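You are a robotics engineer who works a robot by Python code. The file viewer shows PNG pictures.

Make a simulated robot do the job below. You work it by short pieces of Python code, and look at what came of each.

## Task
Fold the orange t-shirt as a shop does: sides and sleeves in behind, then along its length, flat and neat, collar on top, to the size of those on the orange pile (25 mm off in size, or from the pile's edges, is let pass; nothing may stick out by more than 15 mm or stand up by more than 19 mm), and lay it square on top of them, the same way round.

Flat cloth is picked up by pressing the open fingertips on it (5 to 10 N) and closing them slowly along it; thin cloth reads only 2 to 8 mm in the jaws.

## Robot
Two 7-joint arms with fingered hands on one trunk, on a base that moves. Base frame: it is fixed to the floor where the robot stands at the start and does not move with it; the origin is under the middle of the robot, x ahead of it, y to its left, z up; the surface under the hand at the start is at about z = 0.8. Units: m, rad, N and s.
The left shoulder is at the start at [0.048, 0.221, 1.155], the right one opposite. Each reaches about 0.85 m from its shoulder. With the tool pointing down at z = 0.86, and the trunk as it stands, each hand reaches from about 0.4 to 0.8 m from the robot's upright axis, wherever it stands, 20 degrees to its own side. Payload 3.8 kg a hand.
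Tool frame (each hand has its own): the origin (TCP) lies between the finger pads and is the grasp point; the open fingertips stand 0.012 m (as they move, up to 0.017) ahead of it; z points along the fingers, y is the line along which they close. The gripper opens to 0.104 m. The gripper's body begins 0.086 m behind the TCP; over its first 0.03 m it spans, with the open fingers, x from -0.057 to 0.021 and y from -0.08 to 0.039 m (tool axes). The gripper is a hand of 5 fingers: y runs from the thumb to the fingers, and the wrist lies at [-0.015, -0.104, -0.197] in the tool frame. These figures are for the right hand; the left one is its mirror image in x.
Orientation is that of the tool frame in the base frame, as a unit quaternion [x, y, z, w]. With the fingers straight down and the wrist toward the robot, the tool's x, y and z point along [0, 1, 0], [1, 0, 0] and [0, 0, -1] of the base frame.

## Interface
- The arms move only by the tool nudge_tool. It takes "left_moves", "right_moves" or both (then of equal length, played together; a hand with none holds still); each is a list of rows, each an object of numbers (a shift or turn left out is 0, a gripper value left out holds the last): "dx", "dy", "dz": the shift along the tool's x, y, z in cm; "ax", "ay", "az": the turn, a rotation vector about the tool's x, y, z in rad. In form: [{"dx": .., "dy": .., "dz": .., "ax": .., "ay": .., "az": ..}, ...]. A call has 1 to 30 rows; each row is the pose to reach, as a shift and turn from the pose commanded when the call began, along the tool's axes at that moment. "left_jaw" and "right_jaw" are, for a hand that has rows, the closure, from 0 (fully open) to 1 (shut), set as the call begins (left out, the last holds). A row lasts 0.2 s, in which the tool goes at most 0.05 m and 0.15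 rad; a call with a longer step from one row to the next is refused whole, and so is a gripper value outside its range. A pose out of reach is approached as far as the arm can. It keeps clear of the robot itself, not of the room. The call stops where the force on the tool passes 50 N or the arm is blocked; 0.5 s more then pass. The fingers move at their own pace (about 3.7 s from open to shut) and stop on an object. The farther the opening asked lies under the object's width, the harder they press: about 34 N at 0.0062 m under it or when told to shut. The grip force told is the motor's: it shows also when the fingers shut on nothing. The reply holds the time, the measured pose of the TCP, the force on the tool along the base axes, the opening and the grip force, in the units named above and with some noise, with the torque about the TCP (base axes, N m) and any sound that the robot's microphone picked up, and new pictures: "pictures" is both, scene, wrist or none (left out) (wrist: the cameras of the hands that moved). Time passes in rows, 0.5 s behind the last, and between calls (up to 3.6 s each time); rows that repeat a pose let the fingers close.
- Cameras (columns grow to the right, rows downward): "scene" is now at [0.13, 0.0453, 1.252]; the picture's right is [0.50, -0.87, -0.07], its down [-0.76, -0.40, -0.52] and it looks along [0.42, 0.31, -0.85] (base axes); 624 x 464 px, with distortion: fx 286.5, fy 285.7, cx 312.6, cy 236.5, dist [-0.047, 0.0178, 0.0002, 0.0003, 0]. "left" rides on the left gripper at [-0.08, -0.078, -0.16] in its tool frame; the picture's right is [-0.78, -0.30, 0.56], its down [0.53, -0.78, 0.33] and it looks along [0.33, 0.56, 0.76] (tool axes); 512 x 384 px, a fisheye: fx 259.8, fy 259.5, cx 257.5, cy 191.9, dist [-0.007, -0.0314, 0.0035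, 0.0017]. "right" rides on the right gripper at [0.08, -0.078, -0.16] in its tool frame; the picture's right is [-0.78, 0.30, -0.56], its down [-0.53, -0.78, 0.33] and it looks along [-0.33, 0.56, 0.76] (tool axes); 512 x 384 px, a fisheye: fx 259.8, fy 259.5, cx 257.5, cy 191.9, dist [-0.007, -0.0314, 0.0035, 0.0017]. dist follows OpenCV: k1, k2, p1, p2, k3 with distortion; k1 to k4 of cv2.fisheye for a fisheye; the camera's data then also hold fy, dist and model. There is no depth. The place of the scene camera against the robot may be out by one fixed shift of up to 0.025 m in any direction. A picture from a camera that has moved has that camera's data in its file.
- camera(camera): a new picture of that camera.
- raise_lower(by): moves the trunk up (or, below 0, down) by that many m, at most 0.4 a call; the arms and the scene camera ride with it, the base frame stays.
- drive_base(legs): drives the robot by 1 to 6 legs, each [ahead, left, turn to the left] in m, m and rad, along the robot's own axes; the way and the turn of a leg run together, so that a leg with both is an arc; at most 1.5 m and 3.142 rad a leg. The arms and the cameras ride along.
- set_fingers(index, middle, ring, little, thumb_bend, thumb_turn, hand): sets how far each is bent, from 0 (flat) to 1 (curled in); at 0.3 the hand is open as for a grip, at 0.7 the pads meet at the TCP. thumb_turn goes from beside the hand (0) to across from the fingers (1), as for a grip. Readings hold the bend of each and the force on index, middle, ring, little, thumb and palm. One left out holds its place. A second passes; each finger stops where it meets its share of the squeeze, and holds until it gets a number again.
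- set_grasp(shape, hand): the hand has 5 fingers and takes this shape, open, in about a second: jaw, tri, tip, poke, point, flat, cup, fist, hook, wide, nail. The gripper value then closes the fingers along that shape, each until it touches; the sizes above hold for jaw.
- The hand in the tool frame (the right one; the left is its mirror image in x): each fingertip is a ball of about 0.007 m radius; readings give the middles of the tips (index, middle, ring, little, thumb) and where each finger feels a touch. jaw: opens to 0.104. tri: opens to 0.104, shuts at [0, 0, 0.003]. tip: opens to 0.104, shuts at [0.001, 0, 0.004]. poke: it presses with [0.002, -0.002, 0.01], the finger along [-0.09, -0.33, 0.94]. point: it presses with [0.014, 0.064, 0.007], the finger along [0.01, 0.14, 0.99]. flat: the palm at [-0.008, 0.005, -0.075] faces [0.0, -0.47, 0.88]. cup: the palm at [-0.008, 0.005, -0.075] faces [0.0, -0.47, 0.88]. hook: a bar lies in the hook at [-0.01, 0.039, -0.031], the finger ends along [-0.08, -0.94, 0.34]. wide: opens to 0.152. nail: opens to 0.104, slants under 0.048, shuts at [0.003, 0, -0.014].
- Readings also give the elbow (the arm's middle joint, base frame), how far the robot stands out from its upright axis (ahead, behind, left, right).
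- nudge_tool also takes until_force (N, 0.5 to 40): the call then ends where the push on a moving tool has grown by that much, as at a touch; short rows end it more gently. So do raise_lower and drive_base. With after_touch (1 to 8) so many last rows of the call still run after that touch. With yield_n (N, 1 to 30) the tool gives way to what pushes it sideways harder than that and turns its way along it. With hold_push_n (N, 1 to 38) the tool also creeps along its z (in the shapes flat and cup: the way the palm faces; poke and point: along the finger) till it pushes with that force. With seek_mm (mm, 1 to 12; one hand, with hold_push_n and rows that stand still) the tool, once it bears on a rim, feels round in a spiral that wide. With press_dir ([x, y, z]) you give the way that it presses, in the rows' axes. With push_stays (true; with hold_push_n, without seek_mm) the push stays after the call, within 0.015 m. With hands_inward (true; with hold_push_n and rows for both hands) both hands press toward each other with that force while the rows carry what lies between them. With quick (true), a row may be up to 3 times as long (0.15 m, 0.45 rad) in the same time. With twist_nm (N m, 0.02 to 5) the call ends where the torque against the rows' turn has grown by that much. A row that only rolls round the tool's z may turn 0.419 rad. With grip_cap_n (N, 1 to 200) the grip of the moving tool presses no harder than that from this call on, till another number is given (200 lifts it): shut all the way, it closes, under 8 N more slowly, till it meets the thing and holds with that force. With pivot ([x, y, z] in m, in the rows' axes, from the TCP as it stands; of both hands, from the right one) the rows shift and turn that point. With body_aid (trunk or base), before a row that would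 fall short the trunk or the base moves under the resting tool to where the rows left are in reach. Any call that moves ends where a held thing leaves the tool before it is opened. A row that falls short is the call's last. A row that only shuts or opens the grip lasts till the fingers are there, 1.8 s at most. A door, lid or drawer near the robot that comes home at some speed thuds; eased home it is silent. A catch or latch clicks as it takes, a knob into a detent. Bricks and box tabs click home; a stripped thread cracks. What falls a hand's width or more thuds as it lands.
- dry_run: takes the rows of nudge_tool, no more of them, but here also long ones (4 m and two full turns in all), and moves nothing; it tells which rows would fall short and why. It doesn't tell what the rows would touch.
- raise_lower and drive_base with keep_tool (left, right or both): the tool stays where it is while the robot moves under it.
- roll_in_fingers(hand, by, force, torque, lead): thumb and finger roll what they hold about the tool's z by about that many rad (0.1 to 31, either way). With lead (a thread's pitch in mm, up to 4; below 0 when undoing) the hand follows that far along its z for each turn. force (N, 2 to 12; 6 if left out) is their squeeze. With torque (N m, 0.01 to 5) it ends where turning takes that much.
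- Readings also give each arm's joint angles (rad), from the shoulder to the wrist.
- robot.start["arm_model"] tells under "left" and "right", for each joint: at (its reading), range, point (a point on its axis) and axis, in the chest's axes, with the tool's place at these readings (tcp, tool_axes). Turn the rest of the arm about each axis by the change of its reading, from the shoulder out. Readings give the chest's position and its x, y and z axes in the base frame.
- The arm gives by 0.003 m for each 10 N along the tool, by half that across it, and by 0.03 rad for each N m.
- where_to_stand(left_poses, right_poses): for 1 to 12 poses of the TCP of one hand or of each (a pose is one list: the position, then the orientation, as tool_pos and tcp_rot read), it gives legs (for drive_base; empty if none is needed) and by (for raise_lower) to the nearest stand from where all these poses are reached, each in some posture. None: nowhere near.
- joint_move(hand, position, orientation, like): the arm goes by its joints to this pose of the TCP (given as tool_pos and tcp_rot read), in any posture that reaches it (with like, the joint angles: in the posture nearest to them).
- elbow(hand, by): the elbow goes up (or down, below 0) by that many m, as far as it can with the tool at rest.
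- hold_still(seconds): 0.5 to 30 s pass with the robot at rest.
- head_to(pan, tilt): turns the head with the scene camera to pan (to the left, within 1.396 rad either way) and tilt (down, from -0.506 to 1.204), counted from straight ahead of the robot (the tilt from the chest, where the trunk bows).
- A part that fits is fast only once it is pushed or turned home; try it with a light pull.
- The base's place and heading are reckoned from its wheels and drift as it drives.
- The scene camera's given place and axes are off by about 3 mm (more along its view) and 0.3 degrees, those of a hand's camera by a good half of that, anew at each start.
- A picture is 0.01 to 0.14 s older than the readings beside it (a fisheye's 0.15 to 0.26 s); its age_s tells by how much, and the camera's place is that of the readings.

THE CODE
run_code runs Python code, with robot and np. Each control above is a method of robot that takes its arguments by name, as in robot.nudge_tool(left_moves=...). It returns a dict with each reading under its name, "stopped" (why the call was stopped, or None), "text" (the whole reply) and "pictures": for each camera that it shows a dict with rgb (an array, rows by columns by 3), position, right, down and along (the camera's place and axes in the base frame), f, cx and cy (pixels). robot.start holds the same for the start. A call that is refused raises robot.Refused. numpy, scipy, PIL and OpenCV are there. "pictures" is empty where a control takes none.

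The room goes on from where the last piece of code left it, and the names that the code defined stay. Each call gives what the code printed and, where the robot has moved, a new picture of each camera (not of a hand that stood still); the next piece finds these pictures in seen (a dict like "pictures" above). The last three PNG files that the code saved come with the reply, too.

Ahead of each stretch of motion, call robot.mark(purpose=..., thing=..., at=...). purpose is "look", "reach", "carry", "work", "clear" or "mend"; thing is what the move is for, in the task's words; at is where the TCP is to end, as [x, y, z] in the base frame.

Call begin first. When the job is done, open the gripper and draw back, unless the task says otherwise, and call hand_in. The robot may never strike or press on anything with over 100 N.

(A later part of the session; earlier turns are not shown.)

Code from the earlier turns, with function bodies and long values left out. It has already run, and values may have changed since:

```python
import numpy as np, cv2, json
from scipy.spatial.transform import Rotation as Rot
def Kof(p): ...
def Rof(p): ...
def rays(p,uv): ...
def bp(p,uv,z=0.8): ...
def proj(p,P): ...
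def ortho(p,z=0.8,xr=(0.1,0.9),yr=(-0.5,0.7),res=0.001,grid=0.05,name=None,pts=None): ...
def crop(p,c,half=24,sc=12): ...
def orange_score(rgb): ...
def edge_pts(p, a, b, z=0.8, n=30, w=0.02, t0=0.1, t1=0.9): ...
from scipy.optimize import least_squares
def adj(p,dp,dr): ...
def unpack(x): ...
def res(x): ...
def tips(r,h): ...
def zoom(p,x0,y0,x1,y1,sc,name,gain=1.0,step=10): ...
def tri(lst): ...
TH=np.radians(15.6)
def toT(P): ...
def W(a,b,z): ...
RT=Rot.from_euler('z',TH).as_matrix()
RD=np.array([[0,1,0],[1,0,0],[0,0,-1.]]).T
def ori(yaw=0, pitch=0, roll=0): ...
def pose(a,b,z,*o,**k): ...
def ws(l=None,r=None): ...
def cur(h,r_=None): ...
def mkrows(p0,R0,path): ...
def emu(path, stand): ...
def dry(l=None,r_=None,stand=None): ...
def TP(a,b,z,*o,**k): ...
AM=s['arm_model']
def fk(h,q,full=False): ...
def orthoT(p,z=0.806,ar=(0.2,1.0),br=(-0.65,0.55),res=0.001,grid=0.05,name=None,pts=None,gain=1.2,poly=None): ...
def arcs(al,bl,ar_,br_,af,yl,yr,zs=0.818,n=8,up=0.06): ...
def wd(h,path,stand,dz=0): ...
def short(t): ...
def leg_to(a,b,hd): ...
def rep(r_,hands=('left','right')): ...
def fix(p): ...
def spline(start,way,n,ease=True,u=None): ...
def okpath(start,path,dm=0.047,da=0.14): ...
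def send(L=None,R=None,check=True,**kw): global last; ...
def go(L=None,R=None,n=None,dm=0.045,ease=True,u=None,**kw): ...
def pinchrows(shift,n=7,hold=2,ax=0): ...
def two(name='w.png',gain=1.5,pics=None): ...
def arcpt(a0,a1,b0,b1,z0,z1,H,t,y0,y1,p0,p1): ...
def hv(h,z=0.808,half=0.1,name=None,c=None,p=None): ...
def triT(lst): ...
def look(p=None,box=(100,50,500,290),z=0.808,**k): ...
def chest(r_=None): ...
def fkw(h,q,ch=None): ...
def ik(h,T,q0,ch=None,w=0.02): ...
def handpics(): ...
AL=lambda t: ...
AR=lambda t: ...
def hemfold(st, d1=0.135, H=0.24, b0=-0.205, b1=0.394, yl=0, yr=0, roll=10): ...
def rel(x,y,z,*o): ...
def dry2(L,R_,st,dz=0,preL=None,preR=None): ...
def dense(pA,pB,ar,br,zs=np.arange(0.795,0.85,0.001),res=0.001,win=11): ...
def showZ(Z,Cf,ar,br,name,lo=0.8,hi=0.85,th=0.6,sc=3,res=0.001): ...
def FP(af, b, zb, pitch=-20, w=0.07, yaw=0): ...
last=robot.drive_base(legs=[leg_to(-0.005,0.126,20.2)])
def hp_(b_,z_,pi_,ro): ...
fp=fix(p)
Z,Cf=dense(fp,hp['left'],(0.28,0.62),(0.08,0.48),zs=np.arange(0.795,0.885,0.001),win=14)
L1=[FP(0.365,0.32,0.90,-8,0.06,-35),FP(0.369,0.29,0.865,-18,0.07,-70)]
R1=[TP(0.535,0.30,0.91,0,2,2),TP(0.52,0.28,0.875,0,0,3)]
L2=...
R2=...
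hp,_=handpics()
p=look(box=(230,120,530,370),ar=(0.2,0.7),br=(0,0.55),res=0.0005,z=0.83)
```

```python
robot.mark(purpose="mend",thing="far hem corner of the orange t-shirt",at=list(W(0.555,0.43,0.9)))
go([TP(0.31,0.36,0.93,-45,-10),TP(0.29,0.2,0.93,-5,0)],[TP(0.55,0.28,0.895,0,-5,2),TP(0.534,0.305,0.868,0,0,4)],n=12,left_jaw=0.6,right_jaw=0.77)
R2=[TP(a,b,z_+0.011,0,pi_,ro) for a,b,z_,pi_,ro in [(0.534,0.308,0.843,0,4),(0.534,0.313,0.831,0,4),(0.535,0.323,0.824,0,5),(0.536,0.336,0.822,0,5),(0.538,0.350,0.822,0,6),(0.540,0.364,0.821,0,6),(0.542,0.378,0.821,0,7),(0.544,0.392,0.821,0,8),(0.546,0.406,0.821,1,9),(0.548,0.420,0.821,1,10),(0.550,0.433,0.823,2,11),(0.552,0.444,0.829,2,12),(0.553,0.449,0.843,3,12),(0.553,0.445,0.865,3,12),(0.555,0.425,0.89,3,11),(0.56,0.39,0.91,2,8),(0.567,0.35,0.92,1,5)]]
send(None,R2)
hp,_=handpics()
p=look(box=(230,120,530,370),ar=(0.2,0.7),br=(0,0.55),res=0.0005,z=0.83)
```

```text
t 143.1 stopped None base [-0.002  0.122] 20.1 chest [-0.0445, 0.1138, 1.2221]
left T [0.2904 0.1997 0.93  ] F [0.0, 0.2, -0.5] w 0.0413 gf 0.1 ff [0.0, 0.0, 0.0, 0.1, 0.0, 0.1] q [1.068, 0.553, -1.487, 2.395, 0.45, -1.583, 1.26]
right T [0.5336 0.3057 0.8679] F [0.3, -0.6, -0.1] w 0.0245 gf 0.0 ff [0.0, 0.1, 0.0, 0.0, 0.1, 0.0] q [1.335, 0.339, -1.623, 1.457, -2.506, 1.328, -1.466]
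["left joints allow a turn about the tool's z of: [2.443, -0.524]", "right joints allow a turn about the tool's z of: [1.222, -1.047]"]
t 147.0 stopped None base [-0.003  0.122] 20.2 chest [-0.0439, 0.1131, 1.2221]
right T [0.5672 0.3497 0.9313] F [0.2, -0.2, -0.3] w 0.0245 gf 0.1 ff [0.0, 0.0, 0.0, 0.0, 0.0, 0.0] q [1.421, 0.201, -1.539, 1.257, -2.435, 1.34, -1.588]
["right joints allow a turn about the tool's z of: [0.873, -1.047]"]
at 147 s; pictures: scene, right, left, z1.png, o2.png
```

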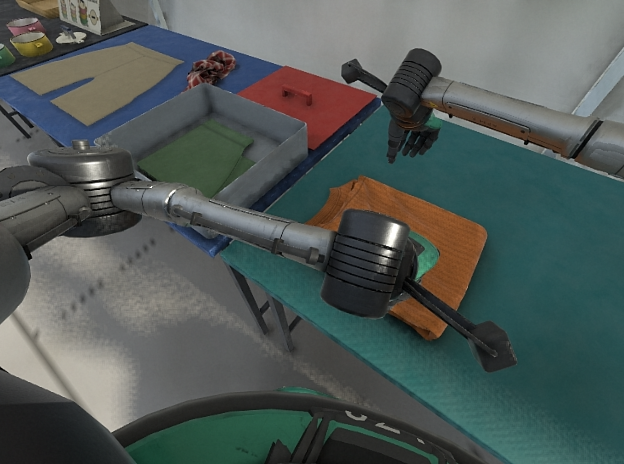

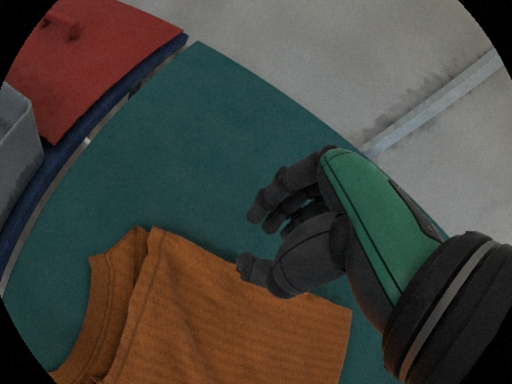

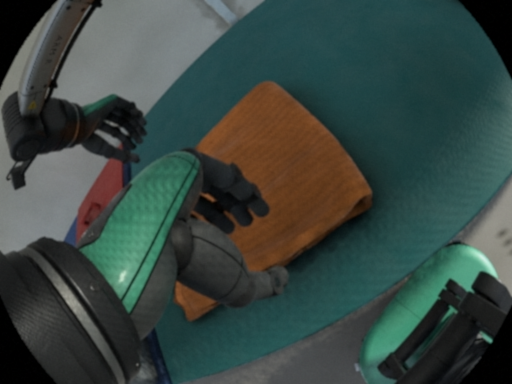

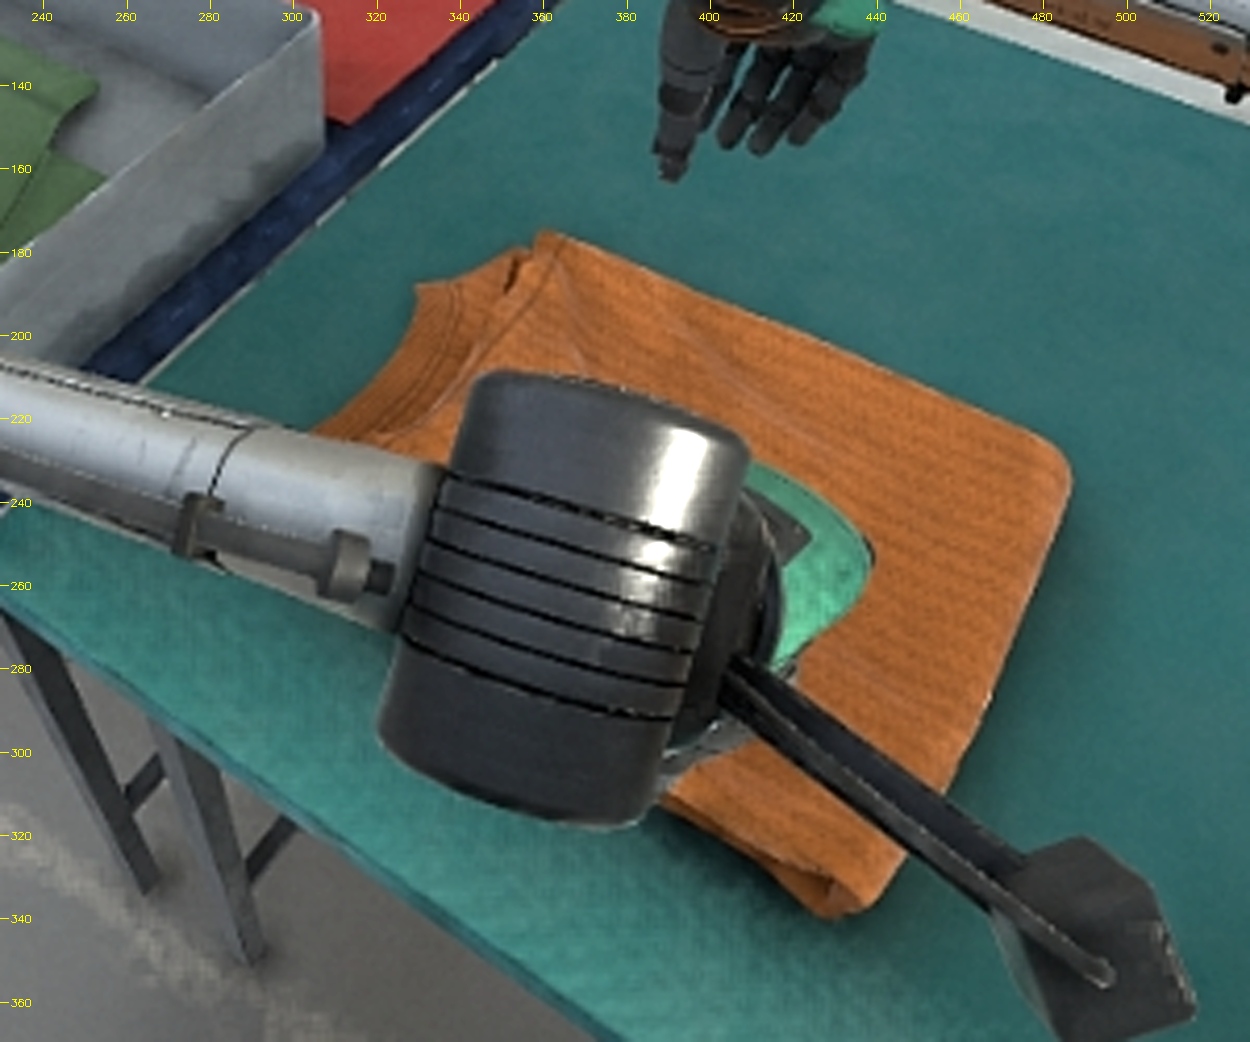

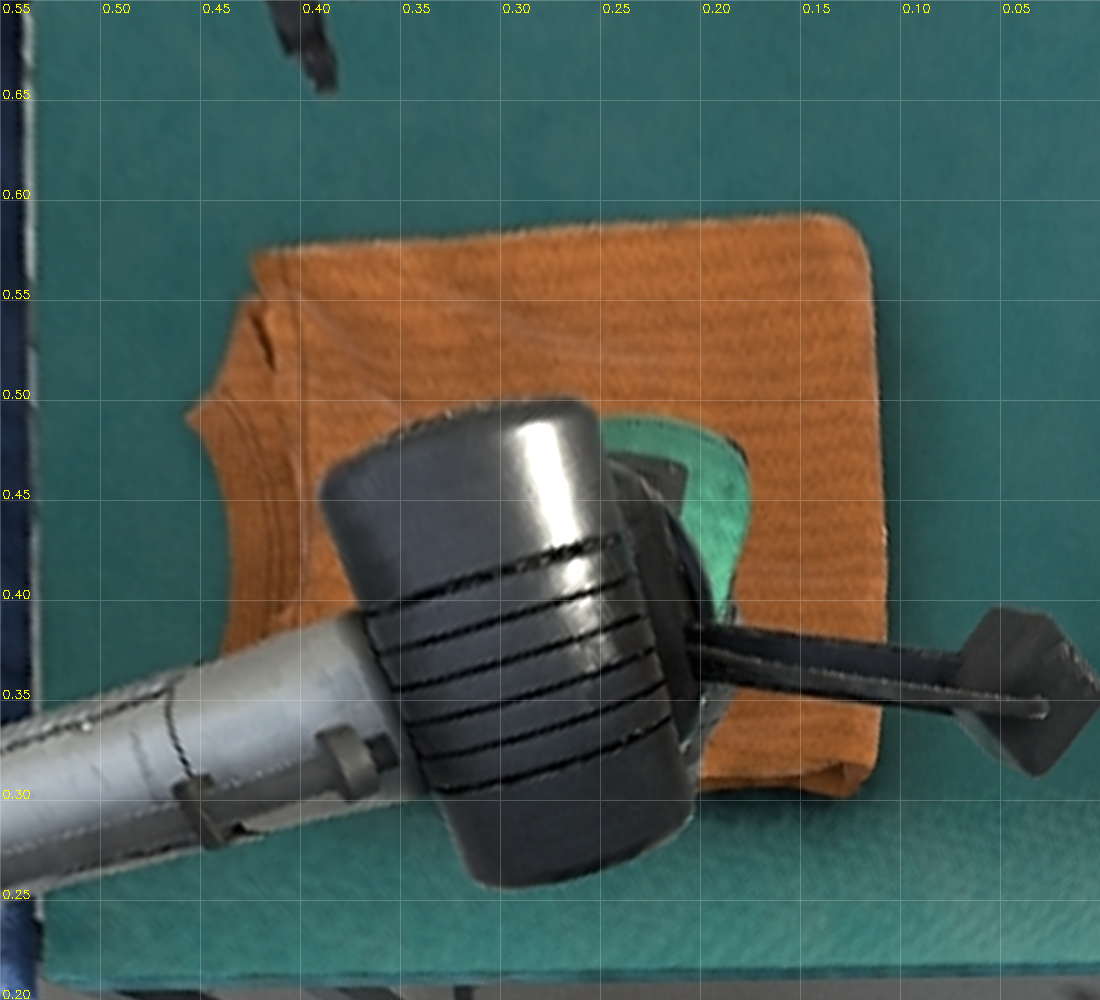

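```python
def pair(ca,cb,z_,psi,pi_=0,half=0.102,toe=25):
    s_,c_=np.sin(np.radians(psi)),np.cos(np.radians(psi))
    Rp=RT@Rot.from_euler('z',psi,degrees=True).as_matrix()@Rot.from_euler('y',-pi_,degrees=True).as_matrix()
    return ((W(ca-half*s_,cb+half*c_,z_),Rp@Rot.from_euler('z',-toe,degrees=True).as_matrix()@RD),
            (W(ca+half*s_,cb-half*c_,z_),Rp@Rot.from_euler('z',toe,degrees=True).as_matrix()@RD))
def ahead(st,d,lat=0):
    t=np.radians(st[2]); return st[0]+d*np.cos(t)-lat*np.sin(t),st[1]+d*np.sin(t)+lat*np.cos(t)
for dz in (0.03,0.07):
  for st in [(0.07,-0.16,50),(0.05,-0.2,45),(0.06,-0.15,40),(0.09,-0.2,55),(0.03,-0.16,35)]:
    P_=[pair(0.447,0.12,0.9,90),pair(0.447,0.12,0.815,90),pair(0.447,0.13,0.95,90),pair(0.447,0.13,1.08,90,5),pair(0.44,0.13,1.19,85,15),pair(*ahead(st,0.45),1.2,st[2],15),pair(*ahead(st,0.42),1.13,st[2],12),pair(*ahead(st,0.55),1.0,st[2],3),pair(*ahead(st,0.68),0.86,st[2],-5)]
    print(dz,st,dry2([x[0] for x in P_],[x[1] for x in P_],st,dz))
```

```text
0.03 (0.07, -0.16, 50) right hand would fall short: row 1, 2, 3, 4, 5, 6, 9 (row 1: joint 7 at its end (1 is at the shoulder); short by 0.064 m and 0.419 rad; another postur
0.03 (0.05, -0.2, 45) right hand would fall short: row 1, 2, 3, 4, 5, 6, 9 (row 1: joint 7 at its end (1 is at the shoulder); short by 0.052 m and 0.524 rad; another postur
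0.03 (0.06, -0.15, 40) right hand would fall short: row 1, 2, 3, 4, 5, 6, 9 (row 1: joint 7 at its end (1 is at the shoulder); short by 0.05 m and 0.541 rad; another posture
0.03 (0.09, -0.2, 55) right hand would fall short: row 1, 2, 3, 4, 5, 6, 9 (row 1: joint 7 at its end (1 is at the shoulder); short by 0.057 m and 0.332 rad; another postur
0.03 (0.03, -0.16, 35) right hand would fall short: row 1, 2, 3, 4, 5, 6, 9 (row 1: joint 7 at its end (1 is at the shoulder); short by 0.04 m and 0.646 rad; another posture
0.07 (0.07, -0.16, 50) right hand would fall short: row 1, 2, 3, 4, 5, 6, 9 (row 1: joint 7 at its end (1 is at the shoulder); short by 0.067 m and 0.401 rad; another postur
0.07 (0.05, -0.2, 45) right hand would fall short: row 1, 2, 3, 4, 5, 6, 9 (row 1: joint 7 at its end (1 is at the shoulder); short by 0.058 m and 0.524 rad; another postur
0.07 (0.06, -0.15, 40) right hand would fall short: row 1, 2, 3, 4, 5, 6, 9 (row 1: joint 7 at its end (1 is at the shoulder); short by 0.057 m and 0.541 rad; another postur
0.07 (0.09, -0.2, 55) right hand would fall short: row 1, 2, 3, 4, 5, 6, 9 (row 1: joint 7 at its end (1 is at the shoulder); short by 0.058 m and 0.332 rad; another postur
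0.07 (0.03, -0.16, 35) right hand would fall short: row 1, 2, 3, 4, 5, 6, 9 (row 1: joint 7 at its end (1 is at the shoulder); short by 0.051 m and 0.646 rad; another postur
at 147 s; pictures: scene
```

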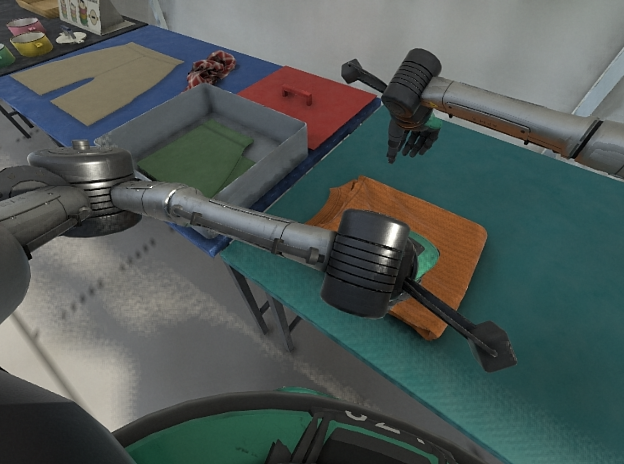

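```python
def chest_at(st,h):
    # h: chest height; pitch and forward offset from the readings so far
    pitch=np.interp(h,[1.097,1.16,1.221,1.28,1.385],[12.06,7.6,4.26,1.8,0]); x=np.interp(h,[1.097,1.16,1.221,1.28,1.385],[0.031,0.009,-0.007,-0.018,-0.025])
    Rz=Rot.from_euler('z',TH+np.radians(st[2])).as_matrix()
    return W(st[0],st[1],h)+Rz@[x,0,0],Rz@Rot.from_euler('y',pitch,degrees=True).as_matrix()
def ikm(h,T,q0,ch):
    lim=np.array(AM[h]['range']); mid=lim.mean(1); half=(lim[:,1]-lim[:,0])/2; q0=np.clip(q0,lim[:,0]+1e-3,lim[:,1]-1e-3)
    def f(q):
        p_,R_=fkw(h,q,ch); return np.r_[(p_-T[0])*30,Rot.from_matrix(R_.T@T[1]).as_rotvec()*6,0.03*(q-q0),0.08*((q-mid)/half)**3]
    o_=least_squares(f,q0,bounds=(lim[:,0],lim[:,1])); return o_.x,np.linalg.norm(o_.fun[:6])
st=(0.07,-0.16,50); ch=chest_at(st,1.27)
P_=[pair(0.447,0.12,0.9,90),pair(0.447,0.12,0.815,90),pair(0.447,0.13,0.95,90),pair(0.447,0.13,1.08,90,5),pair(0.44,0.13,1.19,85,15),pair(*ahead(st,0.45),1.2,st[2],15),pair(*ahead(st,0.42),1.13,st[2],12),pair(*ahead(st,0.55),1.0,st[2],3),pair(*ahead(st,0.66),0.86,st[2],-5)]
for h,i,q in (('right',1,np.array([0.9,0.7,-1.0,1.5,0.7,-1.3,0.5])),('right',1,np.array([0.9,0.7,0.5,1.5,-0.7,-1.3,0.0])),('left',0,np.array(last['left_joint angles']))):
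    print(h)
    for x in P_:
        q,e=ikm(h,x[i],q,ch); J=fk(h,q,True)[2]; print(q.round(2),round(e,3),'elbow',J[3][1].round(2))
```

```text
right
[ 0.73  0.76 -0.78  1.45  1.41 -1.11 -0.79] 0.001 elbow [ 0.21 -0.41 -0.15]
[ 0.66  0.65 -0.81  1.25  1.41 -0.99 -0.97] 0.0 elbow [ 0.21 -0.38 -0.18]
[ 0.85  0.79 -0.84  1.5   1.46 -1.15 -0.71] 0.0 elbow [ 0.22 -0.41 -0.13]
[ 1.06  0.9  -0.83  1.63  1.61 -1.24 -0.6 ] 0.0 elbow [ 0.22 -0.44 -0.08]
[ 1.17  1.02 -0.76  1.79  1.68 -1.18 -0.43] 0.0 elbow [ 0.2  -0.46 -0.05]
[ 1.44  0.98 -1.06  2.29  1.03 -1.37  0.78] 0.001 elbow [ 0.22 -0.45 -0.01]
[ 1.4   1.08 -1.22  2.41  0.92 -1.28  0.9 ] 0.002 elbow [ 0.2  -0.47 -0.02]
[ 1.21  0.79 -1.3   1.77  0.91 -1.02  0.6 ] 0.0 elbow [ 0.25 -0.41 -0.07]
[ 1.13  0.23 -1.18  0.68  1.14 -0.8  -0.05] 0.002 elbow [ 0.31 -0.26 -0.11]
right
[ 0.5   0.42 -0.25  1.45  1.01 -1.43 -0.92] 0.001 elbow [ 0.2  -0.33 -0.22]
[ 0.51  0.47 -0.44  1.25  1.14 -1.17 -1.03] 0.0 elbow [ 0.19 -0.34 -0.22]
[ 0.73  0.69 -0.63  1.5   1.33 -1.27 -0.73] 0.0 elbow [ 0.22 -0.39 -0.16]
[ 0.99  0.85 -0.72  1.63  1.55 -1.29 -0.59] 0.0 elbow [ 0.22 -0.43 -0.09]
[ 1.12  0.99 -0.69  1.79  1.65 -1.21 -0.43] 0.0 elbow [ 0.21 -0.46 -0.06]
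[ 1.42  0.97 -1.03  2.29  1.03 -1.39  0.77] 0.001 elbow [ 0.23 -0.45 -0.01]
[ 1.38  1.07 -1.2   2.41  0.92 -1.28  0.89] 0.002 elbow [ 0.2  -0.46 -0.02]
[ 1.2   0.79 -1.29  1.77  0.9  -1.03  0.6 ] 0.0 elbow [ 0.25 -0.41 -0.07]
[ 1.13  0.23 -1.18  0.68  1.13 -0.8  -0.05] 0.002 elbow [ 0.31 -0.26 -0.11]
left
[ 1.06  0.32 -1.6   1.9   0.39 -1.72  1.81] 0.001 elbow [ 0.29  0.28 -0.14]
[ 0.79  0.29 -1.53  1.71  0.13 -1.58  1.72] 0.001 elbow [ 0.25  0.28 -0.2 ]
[ 1.3   0.34 -1.67  1.97  0.61 -1.72  1.89] 0.001 elbow [ 0.31  0.29 -0.08]
[ 1.93  0.27 -1.81  2.06  1.14 -1.65  2.04] 0.001 elbow [0.31 0.27 0.09]
[ 2.28  0.28 -1.8   2.09  1.32 -1.63  1.89] 0.001 elbow [0.26 0.27 0.18]
[ 1.91  1.05 -1.54  2.29  1.14 -1.17  0.89] 0.001 elbow [0.2  0.46 0.06]
[ 1.65  1.1  -1.47  2.41  0.96 -1.19  0.97] 0.002 elbow [0.2  0.47 0.02]
[ 1.32  0.8  -1.44  1.77  0.94 -0.96  0.65] 0.0 elbow [ 0.26  0.41 -0.05]
[ 1.15  0.24 -1.24  0.68  1.19 -0.79 -0.04] 0.002 elbow [ 0.31  0.26 -0.11]
at 147 s; pictures: none, as the robot has not moved
```

```python
robot.mark(purpose="reach",thing="cross fold of the folded orange t-shirt",at=list(W(0.345,0.12,0.9)))
last=robot.raise_lower(by=0.05); rep(last); print(last['chest axes'])
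last=robot.drive_base(legs=[leg_to(0.06,-0.16,50)]); rep(last)
p=look(last['pictures']['scene'],box=(150,60,600,400),ar=(0.2,0.7),br=(0,0.55),res=0.0005,z=0.83)
```

```text
t 148.2 stopped None base [-0.002  0.122] 20.1 chest [-0.0526, 0.1079, 1.2728]
left T [0.2906 0.2003 0.9795] F [-0.4, 0.4, -0.5] w 0.0413 gf 0.0 ff [0.0, 0.0, 0.0, 0.1, 0.0, 0.0] q [0.585, 0.454, -1.141, 2.367, 0.239, -1.684, 0.899]
right T [0.5669 0.3497 0.9799] F [0.4, -0.1, 0.1] w 0.0245 gf 0.0 ff [0.0, 0.0, 0.0, 0.0, 0.0, 0.0] q [1.522, 0.166, -1.749, 1.194, -2.26, 1.227, -1.525]
[[0.8091, 0.5866, -0.0353], [-0.587, 0.8096, 0.0], [0.0286, 0.0208, 0.9994]]
t 153.8 stopped stopped in leg 1: the robot was blocked (the scanner: something stands in the base's way); the commanded pose is now the measured one base [0.007 0.004] 32.9 chest [-0.0102, -0.0088, 1.2727]
left T [0.2758 0.142  0.9799] F [0.1, 0.2, -0.3] w 0.0413 gf 0.1 ff [0.0, 0.0, 0.1, 0.0, 0.0, 0.0] q [0.588, 0.454, -1.14, 2.367, 0.244, -1.682, 0.897]
right T [0.5136 0.3473 0.9809] F [0.2, -0.1, -0.2] w 0.0245 gf 0.2 ff [0.1, 0.1, 0.0, 0.0, 0.0, 0.0] q [1.524, 0.168, -1.747, 1.196, -2.26, 1.229, -1.527]
['stops so far: 1', "stopped in leg 1: the robot was blocked (the scanner: something stands in the base's way); the commanded pose is now the measured one"]
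at 154 s; pictures: scene, right, left, z1.png, o2.png
```

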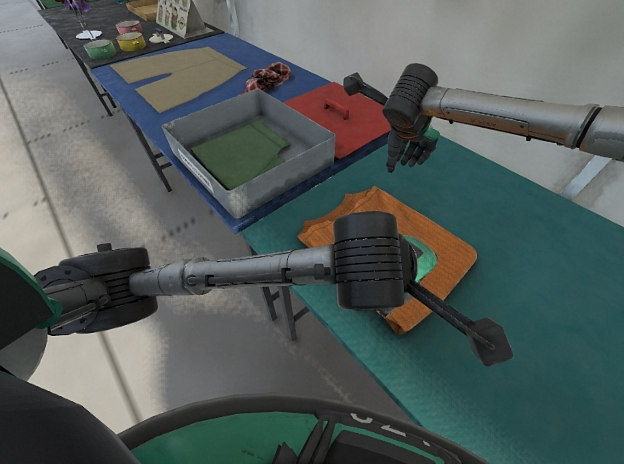

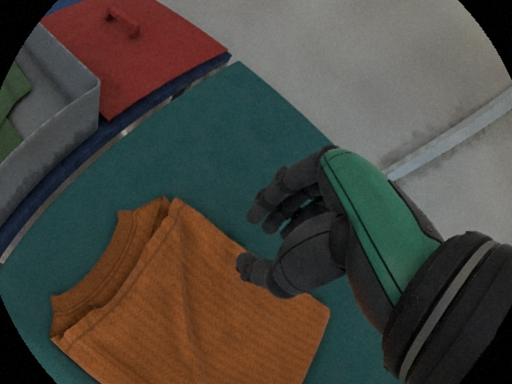

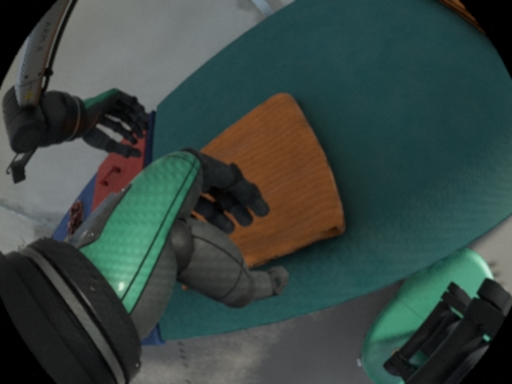

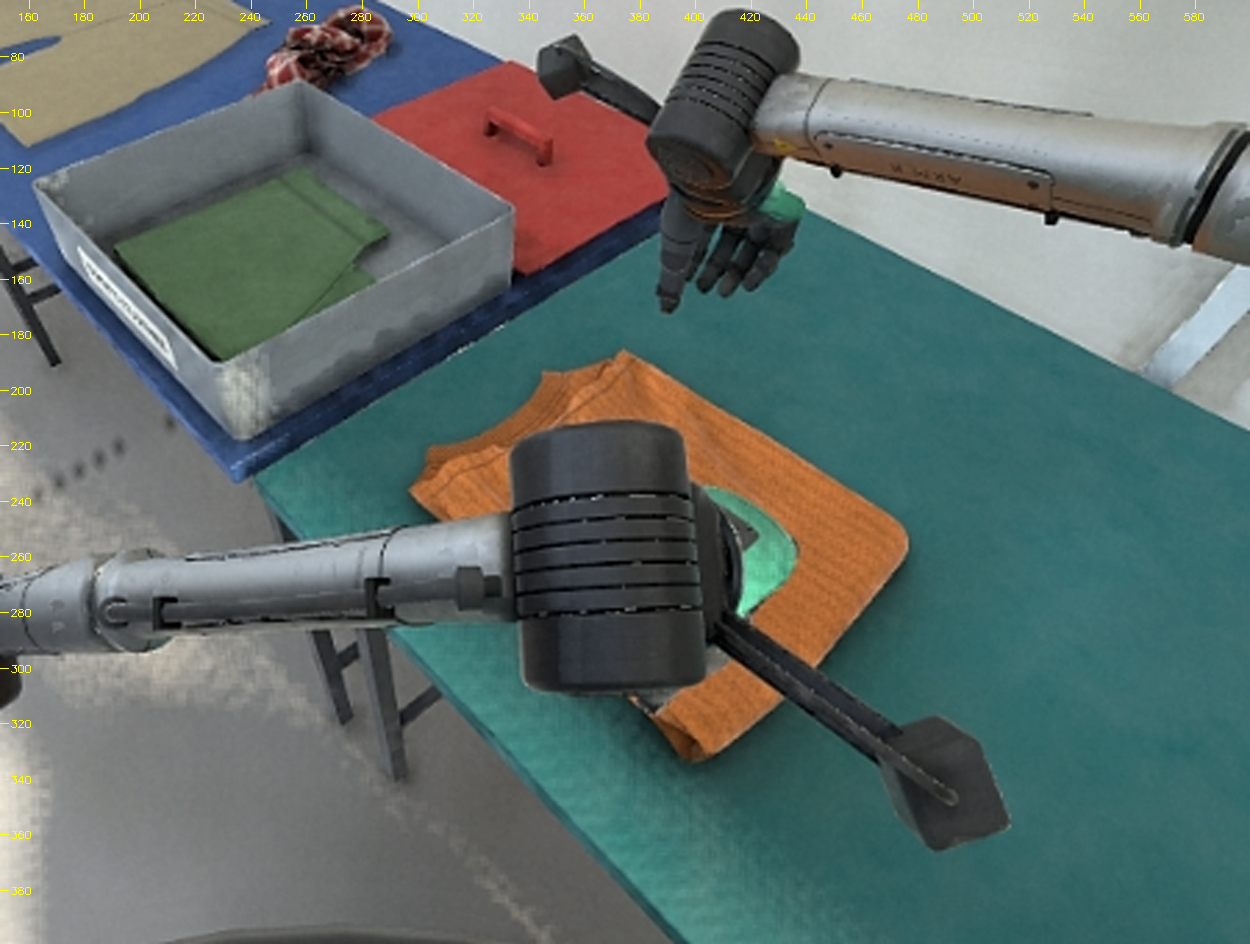

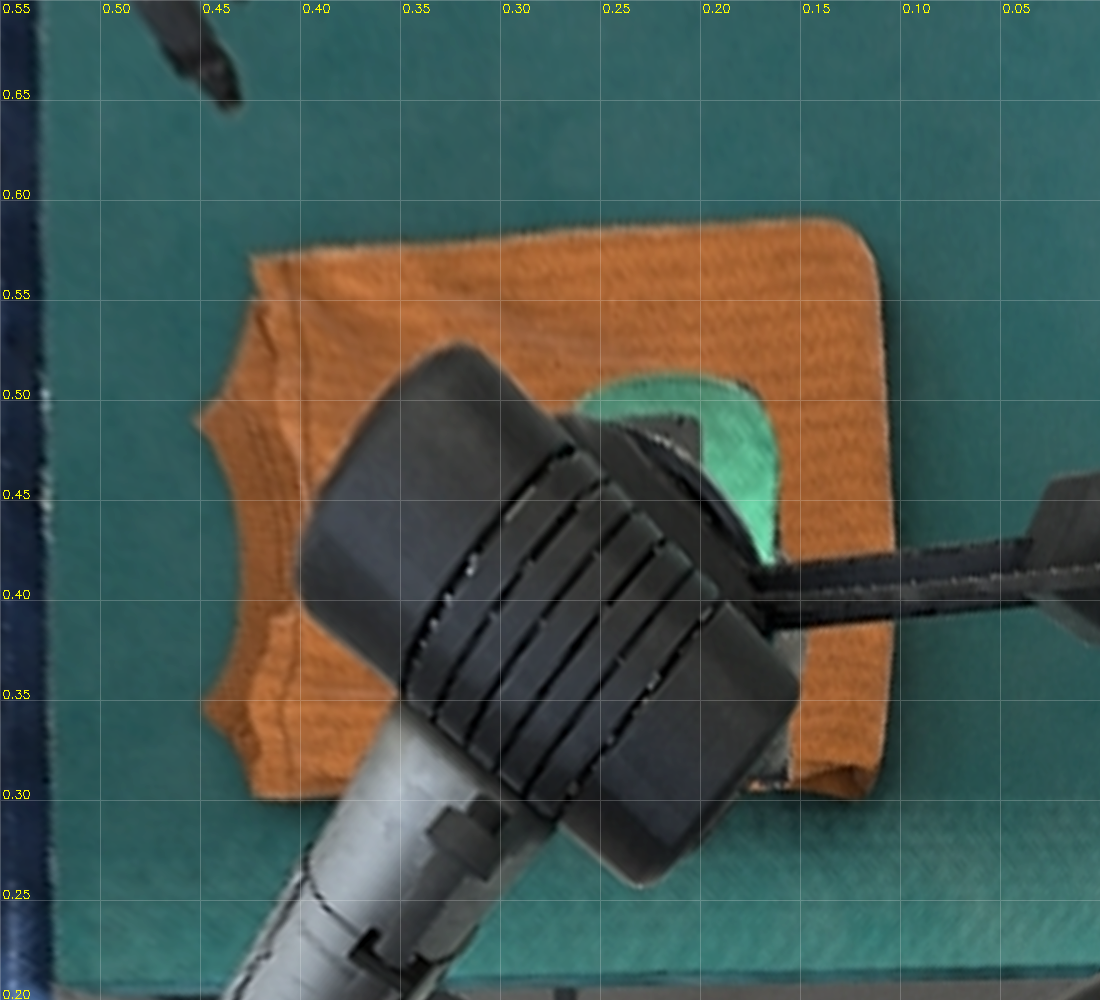

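```python
print(last['text'][-900:])
zoom(seen['left'],300,200,512,384,5,'z1.png',2.0,20)
def pl_(T): return [float(v) for v in T[0]]+[float(v) for v in Rot.from_matrix(T[1]).as_quat()]
P_=[pair(0.447,0.12,0.815,90),pair(0.447,0.13,1.0,90),pair(0.44,0.13,1.19,85,15)]
def ws2(L,R_):
    q=robot.where_to_stand(left_poses=[pl_(x) for x in L],right_poses=[pl_(x) for x in R_])
    if q.get('legs') is None: return None
    x,y,th=last['robot x, y, heading']
    for lg in q['legs']:
        t=lg[2]; V=np.eye(2) if abs(t)<1e-4 else np.array([[np.sin(t)/t,-(1-np.cos(t))/t],[(1-np.cos(t))/t,np.sin(t)/t]])
        d=V@np.array(lg[:2]); x+=np.cos(th)*d[0]-np.sin(th)*d[1]; y+=np.sin(th)*d[0]+np.cos(th)*d[1]; th+=t
    return toT(np.array([x,y])).round(3),round(np.degrees(th-TH),1),q['by'],q['legs']
print(ws2([x[0] for x in P_],[x[1] for x in P_]))
for ca,cb,ps in [(0.55,0.0,90),(0.6,-0.1,90),(0.65,0.0,90),(0.7,0.0,60),(0.75,-0.455,0),(0.85,-0.455,0)]:
    P2_=[pair(ca,cb,0.83,ps),pair(ca,cb,1.15,ps)]; print(ca,cb,ps,ws2([x[0] for x in P2_],[x[1] for x in P2_]))
```

```text
ht_moment: [0.04, 0.01, 0.01]
right_gripper_width: 0.0245
right_gripper_force: 0.2
right_shape: jaw
right_bend: [0.61, 0.61, 0.61, 0.61, 0.6, 1.0]
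right_finger forces: [0.1, 0.1, 0.0, 0.0, 0.0, 0.0]
right_fingertips: [[0.0058, 0.0194, 0.0045], [-0.0109, 0.0197, 0.0036], [-0.0285, 0.0197, -0.0005], [-0.0434, 0.0219, -0.0117], [-0.0001, -0.0202, 0.0035]]
right_joint angles: [1.524, 0.168, -1.747, 1.196, -2.26, 1.229, -1.527]
right_elbow: [0.3899, 0.078, 1.2419]
trunk travel left (down, up): [-0.344, 0.113]
robot x, y, heading: [0.006, 0.006, 0.846]
stands out: [0.67, 0.39, 0.4, 0.31]
chest position: [-0.0102, -0.0088, 1.2727]
chest axes: [[0.6644, 0.7465, -0.0353], [-0.747, 0.6648, 0.0], [0.0235, 0.0264, 0.9994]]
head pan, tilt: [0.298, 0.88]
stops so far: 1
stopped in leg 1: the robot was blocked (the scanner: something stands in the base's way); the commanded pose is now the measured one
(array([0.007, 0.004]), np.float64(47.9), -0.1, [[0.0, 0.0, 0.262]])
0.55 0.0 90 (array([ 0.089, -0.122]), np.float64(32.9), -0.2, [[0.0, -0.15, 0.0]])
0.6 -0.1 90 None
0.65 0.0 90 None
0.7 0.0 60 None
0.75 -0.455 0 (array([ 0.126, -0.455]), np.float64(2.8), -0.2, [[-0.15, -0.45, 0.0], [0.0, 0.0, -0.524]])
0.85 -0.455 0 None
at 154 s; pictures: scene, z1.png
```

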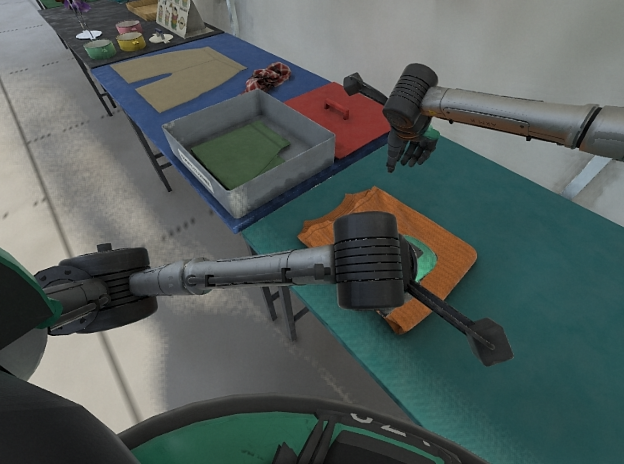

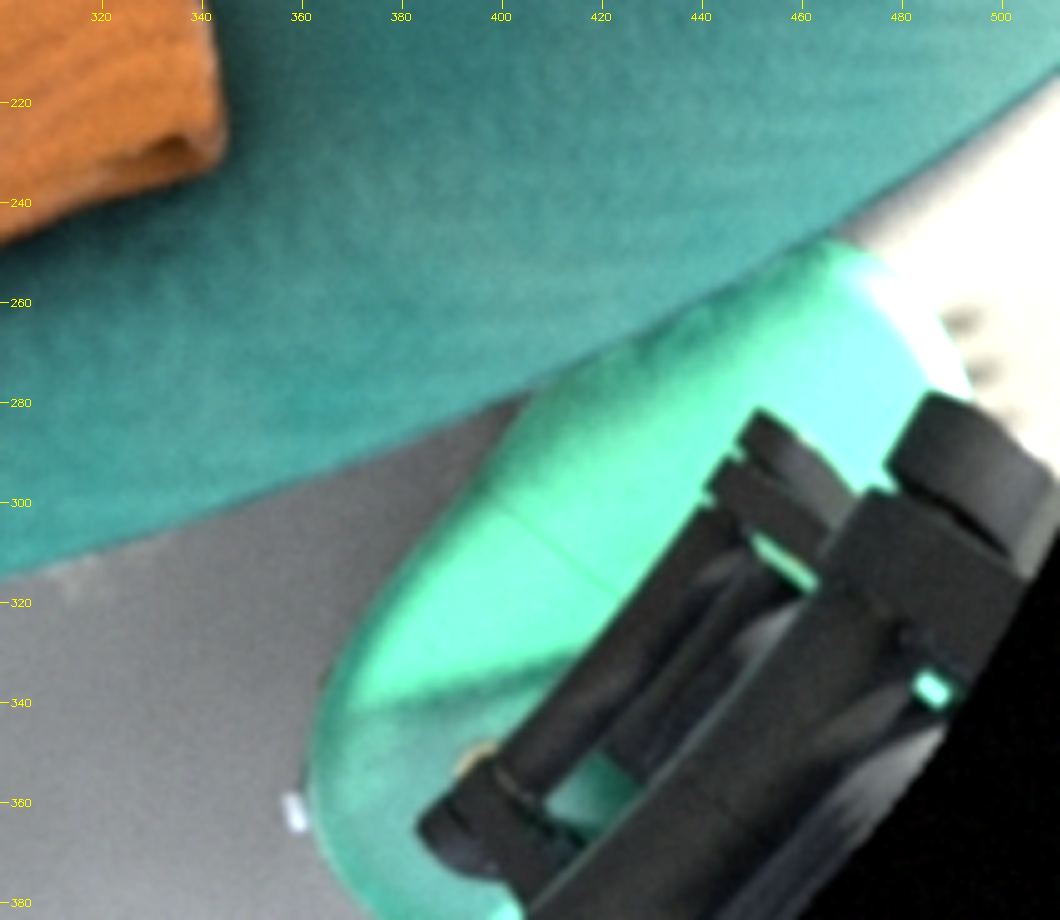

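```python
def pair(ca,cb,z_,psi,pi_=0,half=0.102,toe=(25,25)):
    s_,c_=np.sin(np.radians(psi)),np.cos(np.radians(psi))
    Rp=RT@Rot.from_euler('z',psi,degrees=True).as_matrix()@Rot.from_euler('y',-pi_,degrees=True).as_matrix()
    return ((W(ca-half*s_,cb+half*c_,z_),Rp@Rot.from_euler('z',-toe[0],degrees=True).as_matrix()@RD),
            (W(ca+half*s_,cb-half*c_,z_),Rp@Rot.from_euler('z',toe[1],degrees=True).as_matrix()@RD))
for st,hh in [((-0.025,-0.13,42),1.27),((-0.025,-0.13,42),1.22),((-0.025,-0.1,45),1.27),((-0.03,-0.15,50),1.27)]:
    ch=chest_at(st,hh); print(st,hh)
    P_=[pair(0.447,0.115,0.815,90,toe=(28,20)),pair(0.447,0.13,1.0,90,toe=(28,20)),pair(0.44,0.13,1.19,85,15,toe=(28,20))]
    for h,i,q in (('right',1,np.array([0.7,0.7,-0.8,1.4,1.4,-1.1,-0.8])),('left',0,np.array([0.8,0.3,-1.5,1.7,0.2,-1.6,1.7]))):
        for x in P_:
            q,e=ikm(h,x[i],q,ch); J=fk(h,q,True)[2]; print('  ',h,q.round(2),round(e,3),'wrist',J[5][1].round(2))
```

```text
(-0.025, -0.13, 42) 1.27
   right [ 0.91  0.4  -0.77  0.67  1.46 -1.1  -1.32] 0.001 wrist [ 0.59 -0.3  -0.24]
   right [ 1.12  0.6  -0.88  1.09  1.53 -1.3  -0.91] 0.0 wrist [ 0.59 -0.29 -0.05]
   right [ 1.27  0.8  -0.78  1.39  1.7  -1.28 -0.68] 0.0 wrist [ 0.53 -0.33  0.11]
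   left [ 0.79  0.1  -1.42  1.43  0.11 -1.56  1.67] 0.001 wrist [ 0.36 -0.09 -0.24]
   left [ 1.48  0.2  -1.66  1.75  0.82 -1.7   1.9 ] 0.001 wrist [ 0.36 -0.08 -0.06]
   left [ 2.17  0.14 -1.79  1.81  1.27 -1.68  1.81] 0.001 wrist [ 0.32 -0.09  0.1 ]
(-0.025, -0.13, 42) 1.22
   right [ 0.93  0.54 -0.8   0.97  1.47 -1.15 -1.12] 0.0 wrist [ 0.59 -0.3  -0.16]
   right [ 1.24  0.67 -0.92  1.19  1.59 -1.35 -0.82] 0.0 wrist [ 0.58 -0.29  0.02]
   right [ 1.45  0.82 -0.84  1.38  1.75 -1.33 -0.62] 0.0 wrist [ 0.52 -0.33  0.18]
   left [ 0.96  0.14 -1.48  1.58  0.26 -1.68  1.73] 0.001 wrist [ 0.36 -0.09 -0.18]
   left [ 1.74  0.2  -1.71  1.8   1.03 -1.68  1.95] 0.001 wrist [ 0.35 -0.08  0.  ]
   left [ 2.32  0.15 -1.75  1.77  1.39 -1.69  1.74] 0.001 wrist [ 0.31 -0.09  0.16]
(-0.025, -0.1, 45) 1.27
   right [ 0.77  0.59 -0.72  0.93  1.49 -1.09 -1.24] 0.0 wrist [ 0.55 -0.35 -0.24]
   right [ 1.01  0.79 -0.82  1.28  1.57 -1.29 -0.87] 0.0 wrist [ 0.56 -0.34 -0.05]
   right [ 1.17  0.98 -0.7   1.52  1.75 -1.28 -0.66] 0.0 wrist [ 0.49 -0.37  0.11]
   left [ 0.77 -0.01 -1.45  1.37  0.08 -1.57  1.67] 0.001 wrist [ 0.34 -0.13 -0.24]
   left [ 1.49  0.07 -1.67  1.7   0.84 -1.71  1.92] 0.001 wrist [ 0.34 -0.12 -0.06]
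   left [ 2.19  0.02 -1.76  1.75  1.31 -1.68  1.84] 0.001 wrist [ 0.3  -0.13  0.1 ]
(-0.03, -0.15, 50) 1.27
   right [ 0.81  0.56 -0.7   0.82  1.48 -1.07 -1.23] 0.001 wrist [ 0.56 -0.37 -0.24]
   right [ 1.03  0.77 -0.79  1.19  1.54 -1.28 -0.86] 0.0 wrist [ 0.57 -0.36 -0.05]
   right [ 1.18  0.97 -0.69  1.47  1.7  -1.26 -0.63] 0.0 wrist [ 0.5  -0.39  0.11]
   left [ 0.83 -0.03 -1.46  1.28  0.14 -1.45  1.59] 0.001 wrist [ 0.36 -0.12 -0.24]
   left [ 1.43  0.07 -1.6   1.61  0.75 -1.65  1.74] 0.001 wrist [ 0.37 -0.11 -0.06]
   left [ 2.08  0.04 -1.72  1.68  1.18 -1.65  1.69] 0.001 wrist [ 0.33 -0.12  0.1 ]
at 154 s; pictures: none, as the robot has not moved
```

```python
last=robot.drive_base(legs=[leg_to(-0.028,-0.11,44)]); rep(last)
p=look(last['pictures']['scene'],box=(150,60,600,400),ar=(0.2,0.7),br=(0,0.55),res=0.0005,z=0.83)
```

```text
t 155.8 stopped None base [-0.028 -0.108] 44.0 chest [-0.0102, -0.1296, 1.2728]
left T [0.2092 0.0784 0.98  ] F [-0.1, 0.6, -0.6] w 0.0413 gf 0.1 ff [0.0, 0.1, 0.0, 0.0, 0.1, 0.0] q [0.588, 0.454, -1.141, 2.367, 0.243, -1.682, 0.897]
right T [0.4023 0.326  0.9811] F [0.3, 0.0, 0.1] w 0.0245 gf 0.0 ff [0.0, 0.1, 0.0, 0.0, 0.1, 0.0] q [1.524, 0.168, -1.747, 1.196, -2.26, 1.229, -1.525]
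['stops so far: 1']
at 156 s; pictures: scene, right, left, z1.png, o2.png
```

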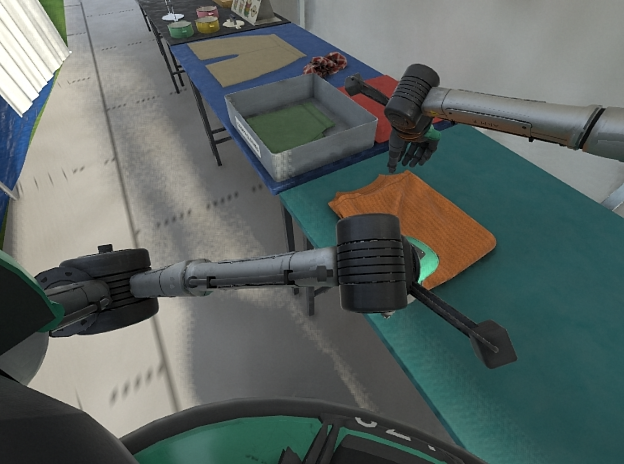

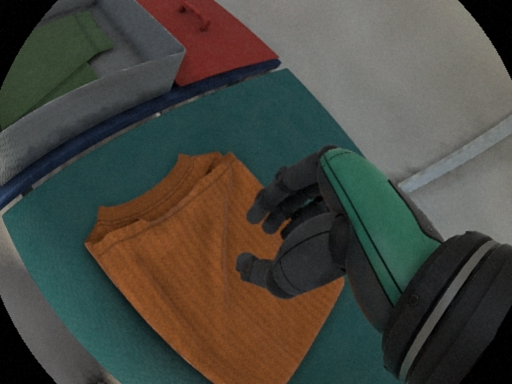

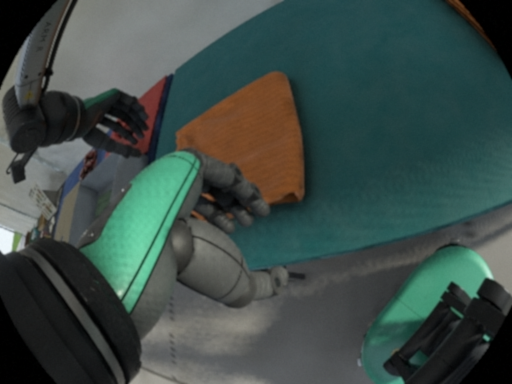

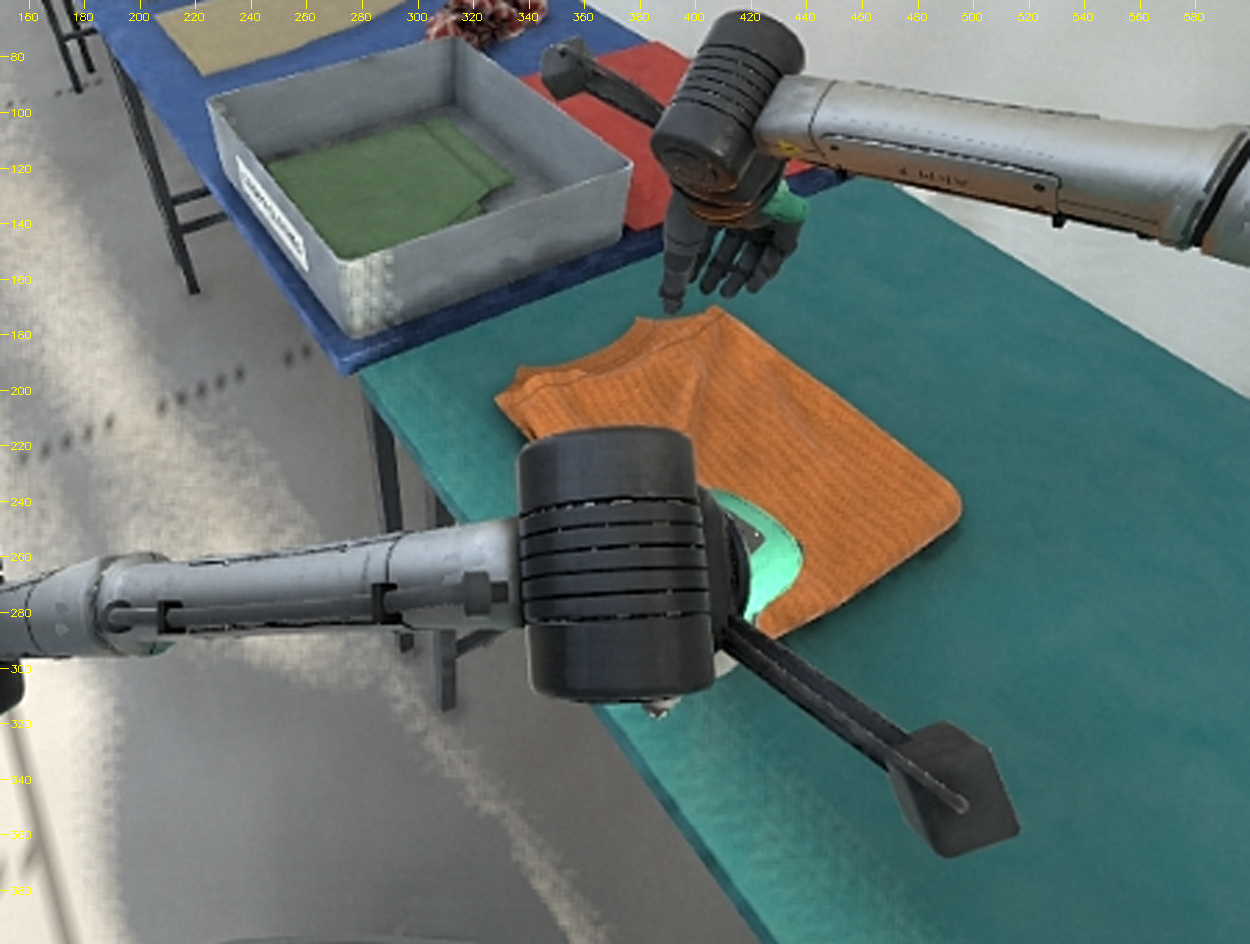

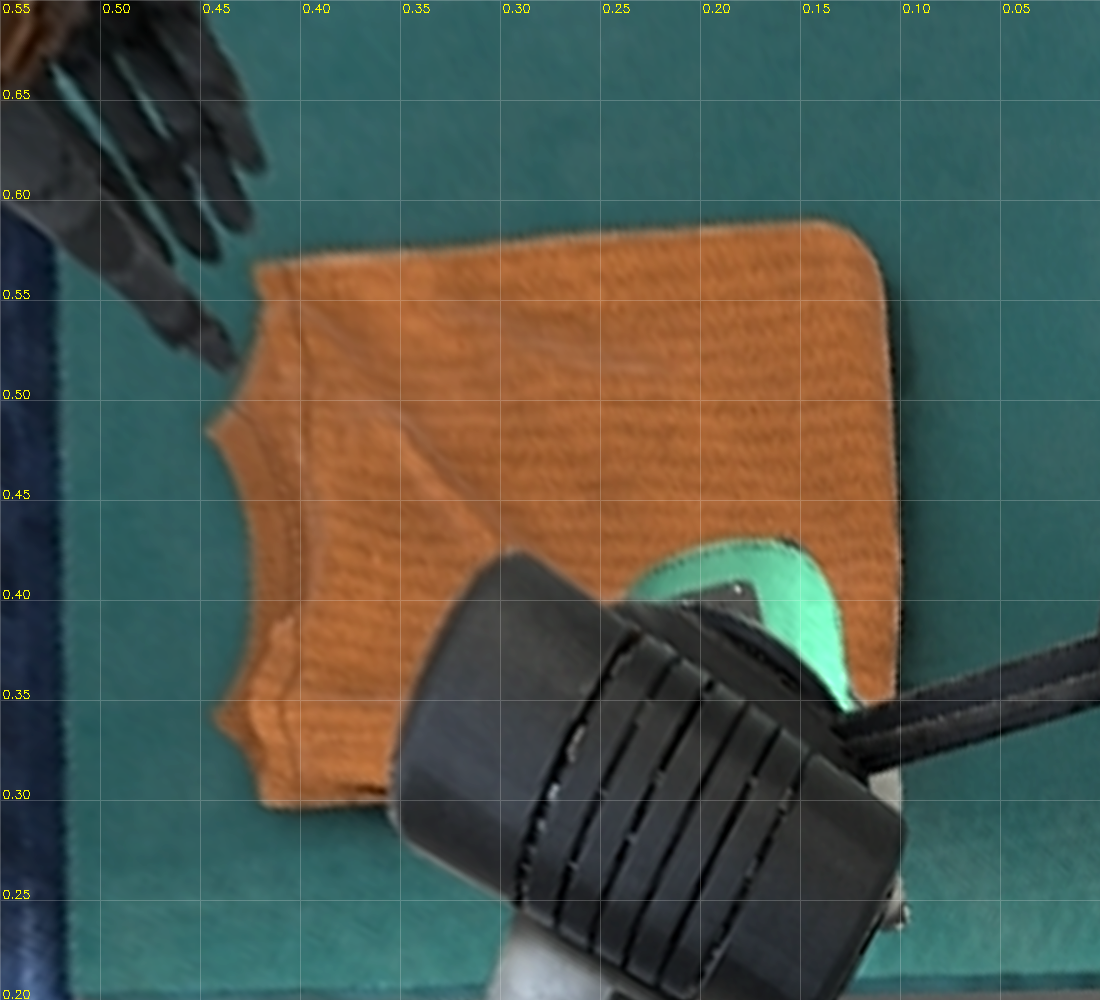

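```python
TOE=(28,20)
Th=pair(0.447,0.115,0.95,90,toe=TOE)[1]
q,e=ikm('right',Th,np.array([0.9,0.7,-0.8,1.2,1.5,-1.2,-0.95]),chest()); print(q,e)
qa=np.array(last['right_joint angles'])
for t in np.linspace(0,1,9):
    p_,R_=fkw('right',qa+(q-qa)*t); print(np.r_[toT(p_),p_[2]].round(3),R_[:,2].round(2))
try:
    last=robot.joint_move(hand='right',position=[float(v) for v in Th[0]],orientation=[float(v) for v in Rot.from_matrix(Th[1]).as_quat()],like=[float(v) for v in q]); rep(last)
except robot.Refused as ex: print('refused',ex)
```

```text
[ 0.9657  0.7232 -0.8363  1.1575  1.5641 -1.2286 -0.9886] 0.0002268987304137167
[0.403 0.326 0.982] [-0.04  0.08 -1.  ]
[0.314 0.36  0.989] [-0.66  0.17 -0.73]
[0.293 0.402 1.072] [-0.9   0.42 -0.14]
[0.371 0.421 1.161] [-0.59  0.7   0.4 ]
[0.511 0.394 1.19 ] [0.05 0.83 0.56]
[0.634 0.322 1.137] [0.64 0.73 0.25]
[0.678 0.235 1.038] [ 0.83  0.46 -0.32]
[0.636 0.163 0.959] [ 0.55  0.18 -0.82]
[0.549 0.115 0.95 ] [ 0.  0. -1.]
t 160.6 stopped None base [-0.028 -0.108] 44.0 chest [-0.0101, -0.1296, 1.2728]
left T [0.2093 0.0786 0.9801] F [0.0, 0.4, -0.2] w 0.0413 gf 0.1 ff [0.0, 0.1, 0.1, 0.0, 0.0, 0.0] q [0.588, 0.454, -1.14, 2.367, 0.244, -1.682, 0.897]
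right T [0.5486 0.1153 0.9494] F [0.4, -0.1, -0.3] w 0.0245 gf 0.0 ff [0.0, 0.0, 0.0, 0.1, 0.0, 0.1] q [0.942, 0.707, -0.787, 1.155, 1.531, -1.251, -0.99]
['stops so far: 1']
at 161 s; pictures: scene, right
```

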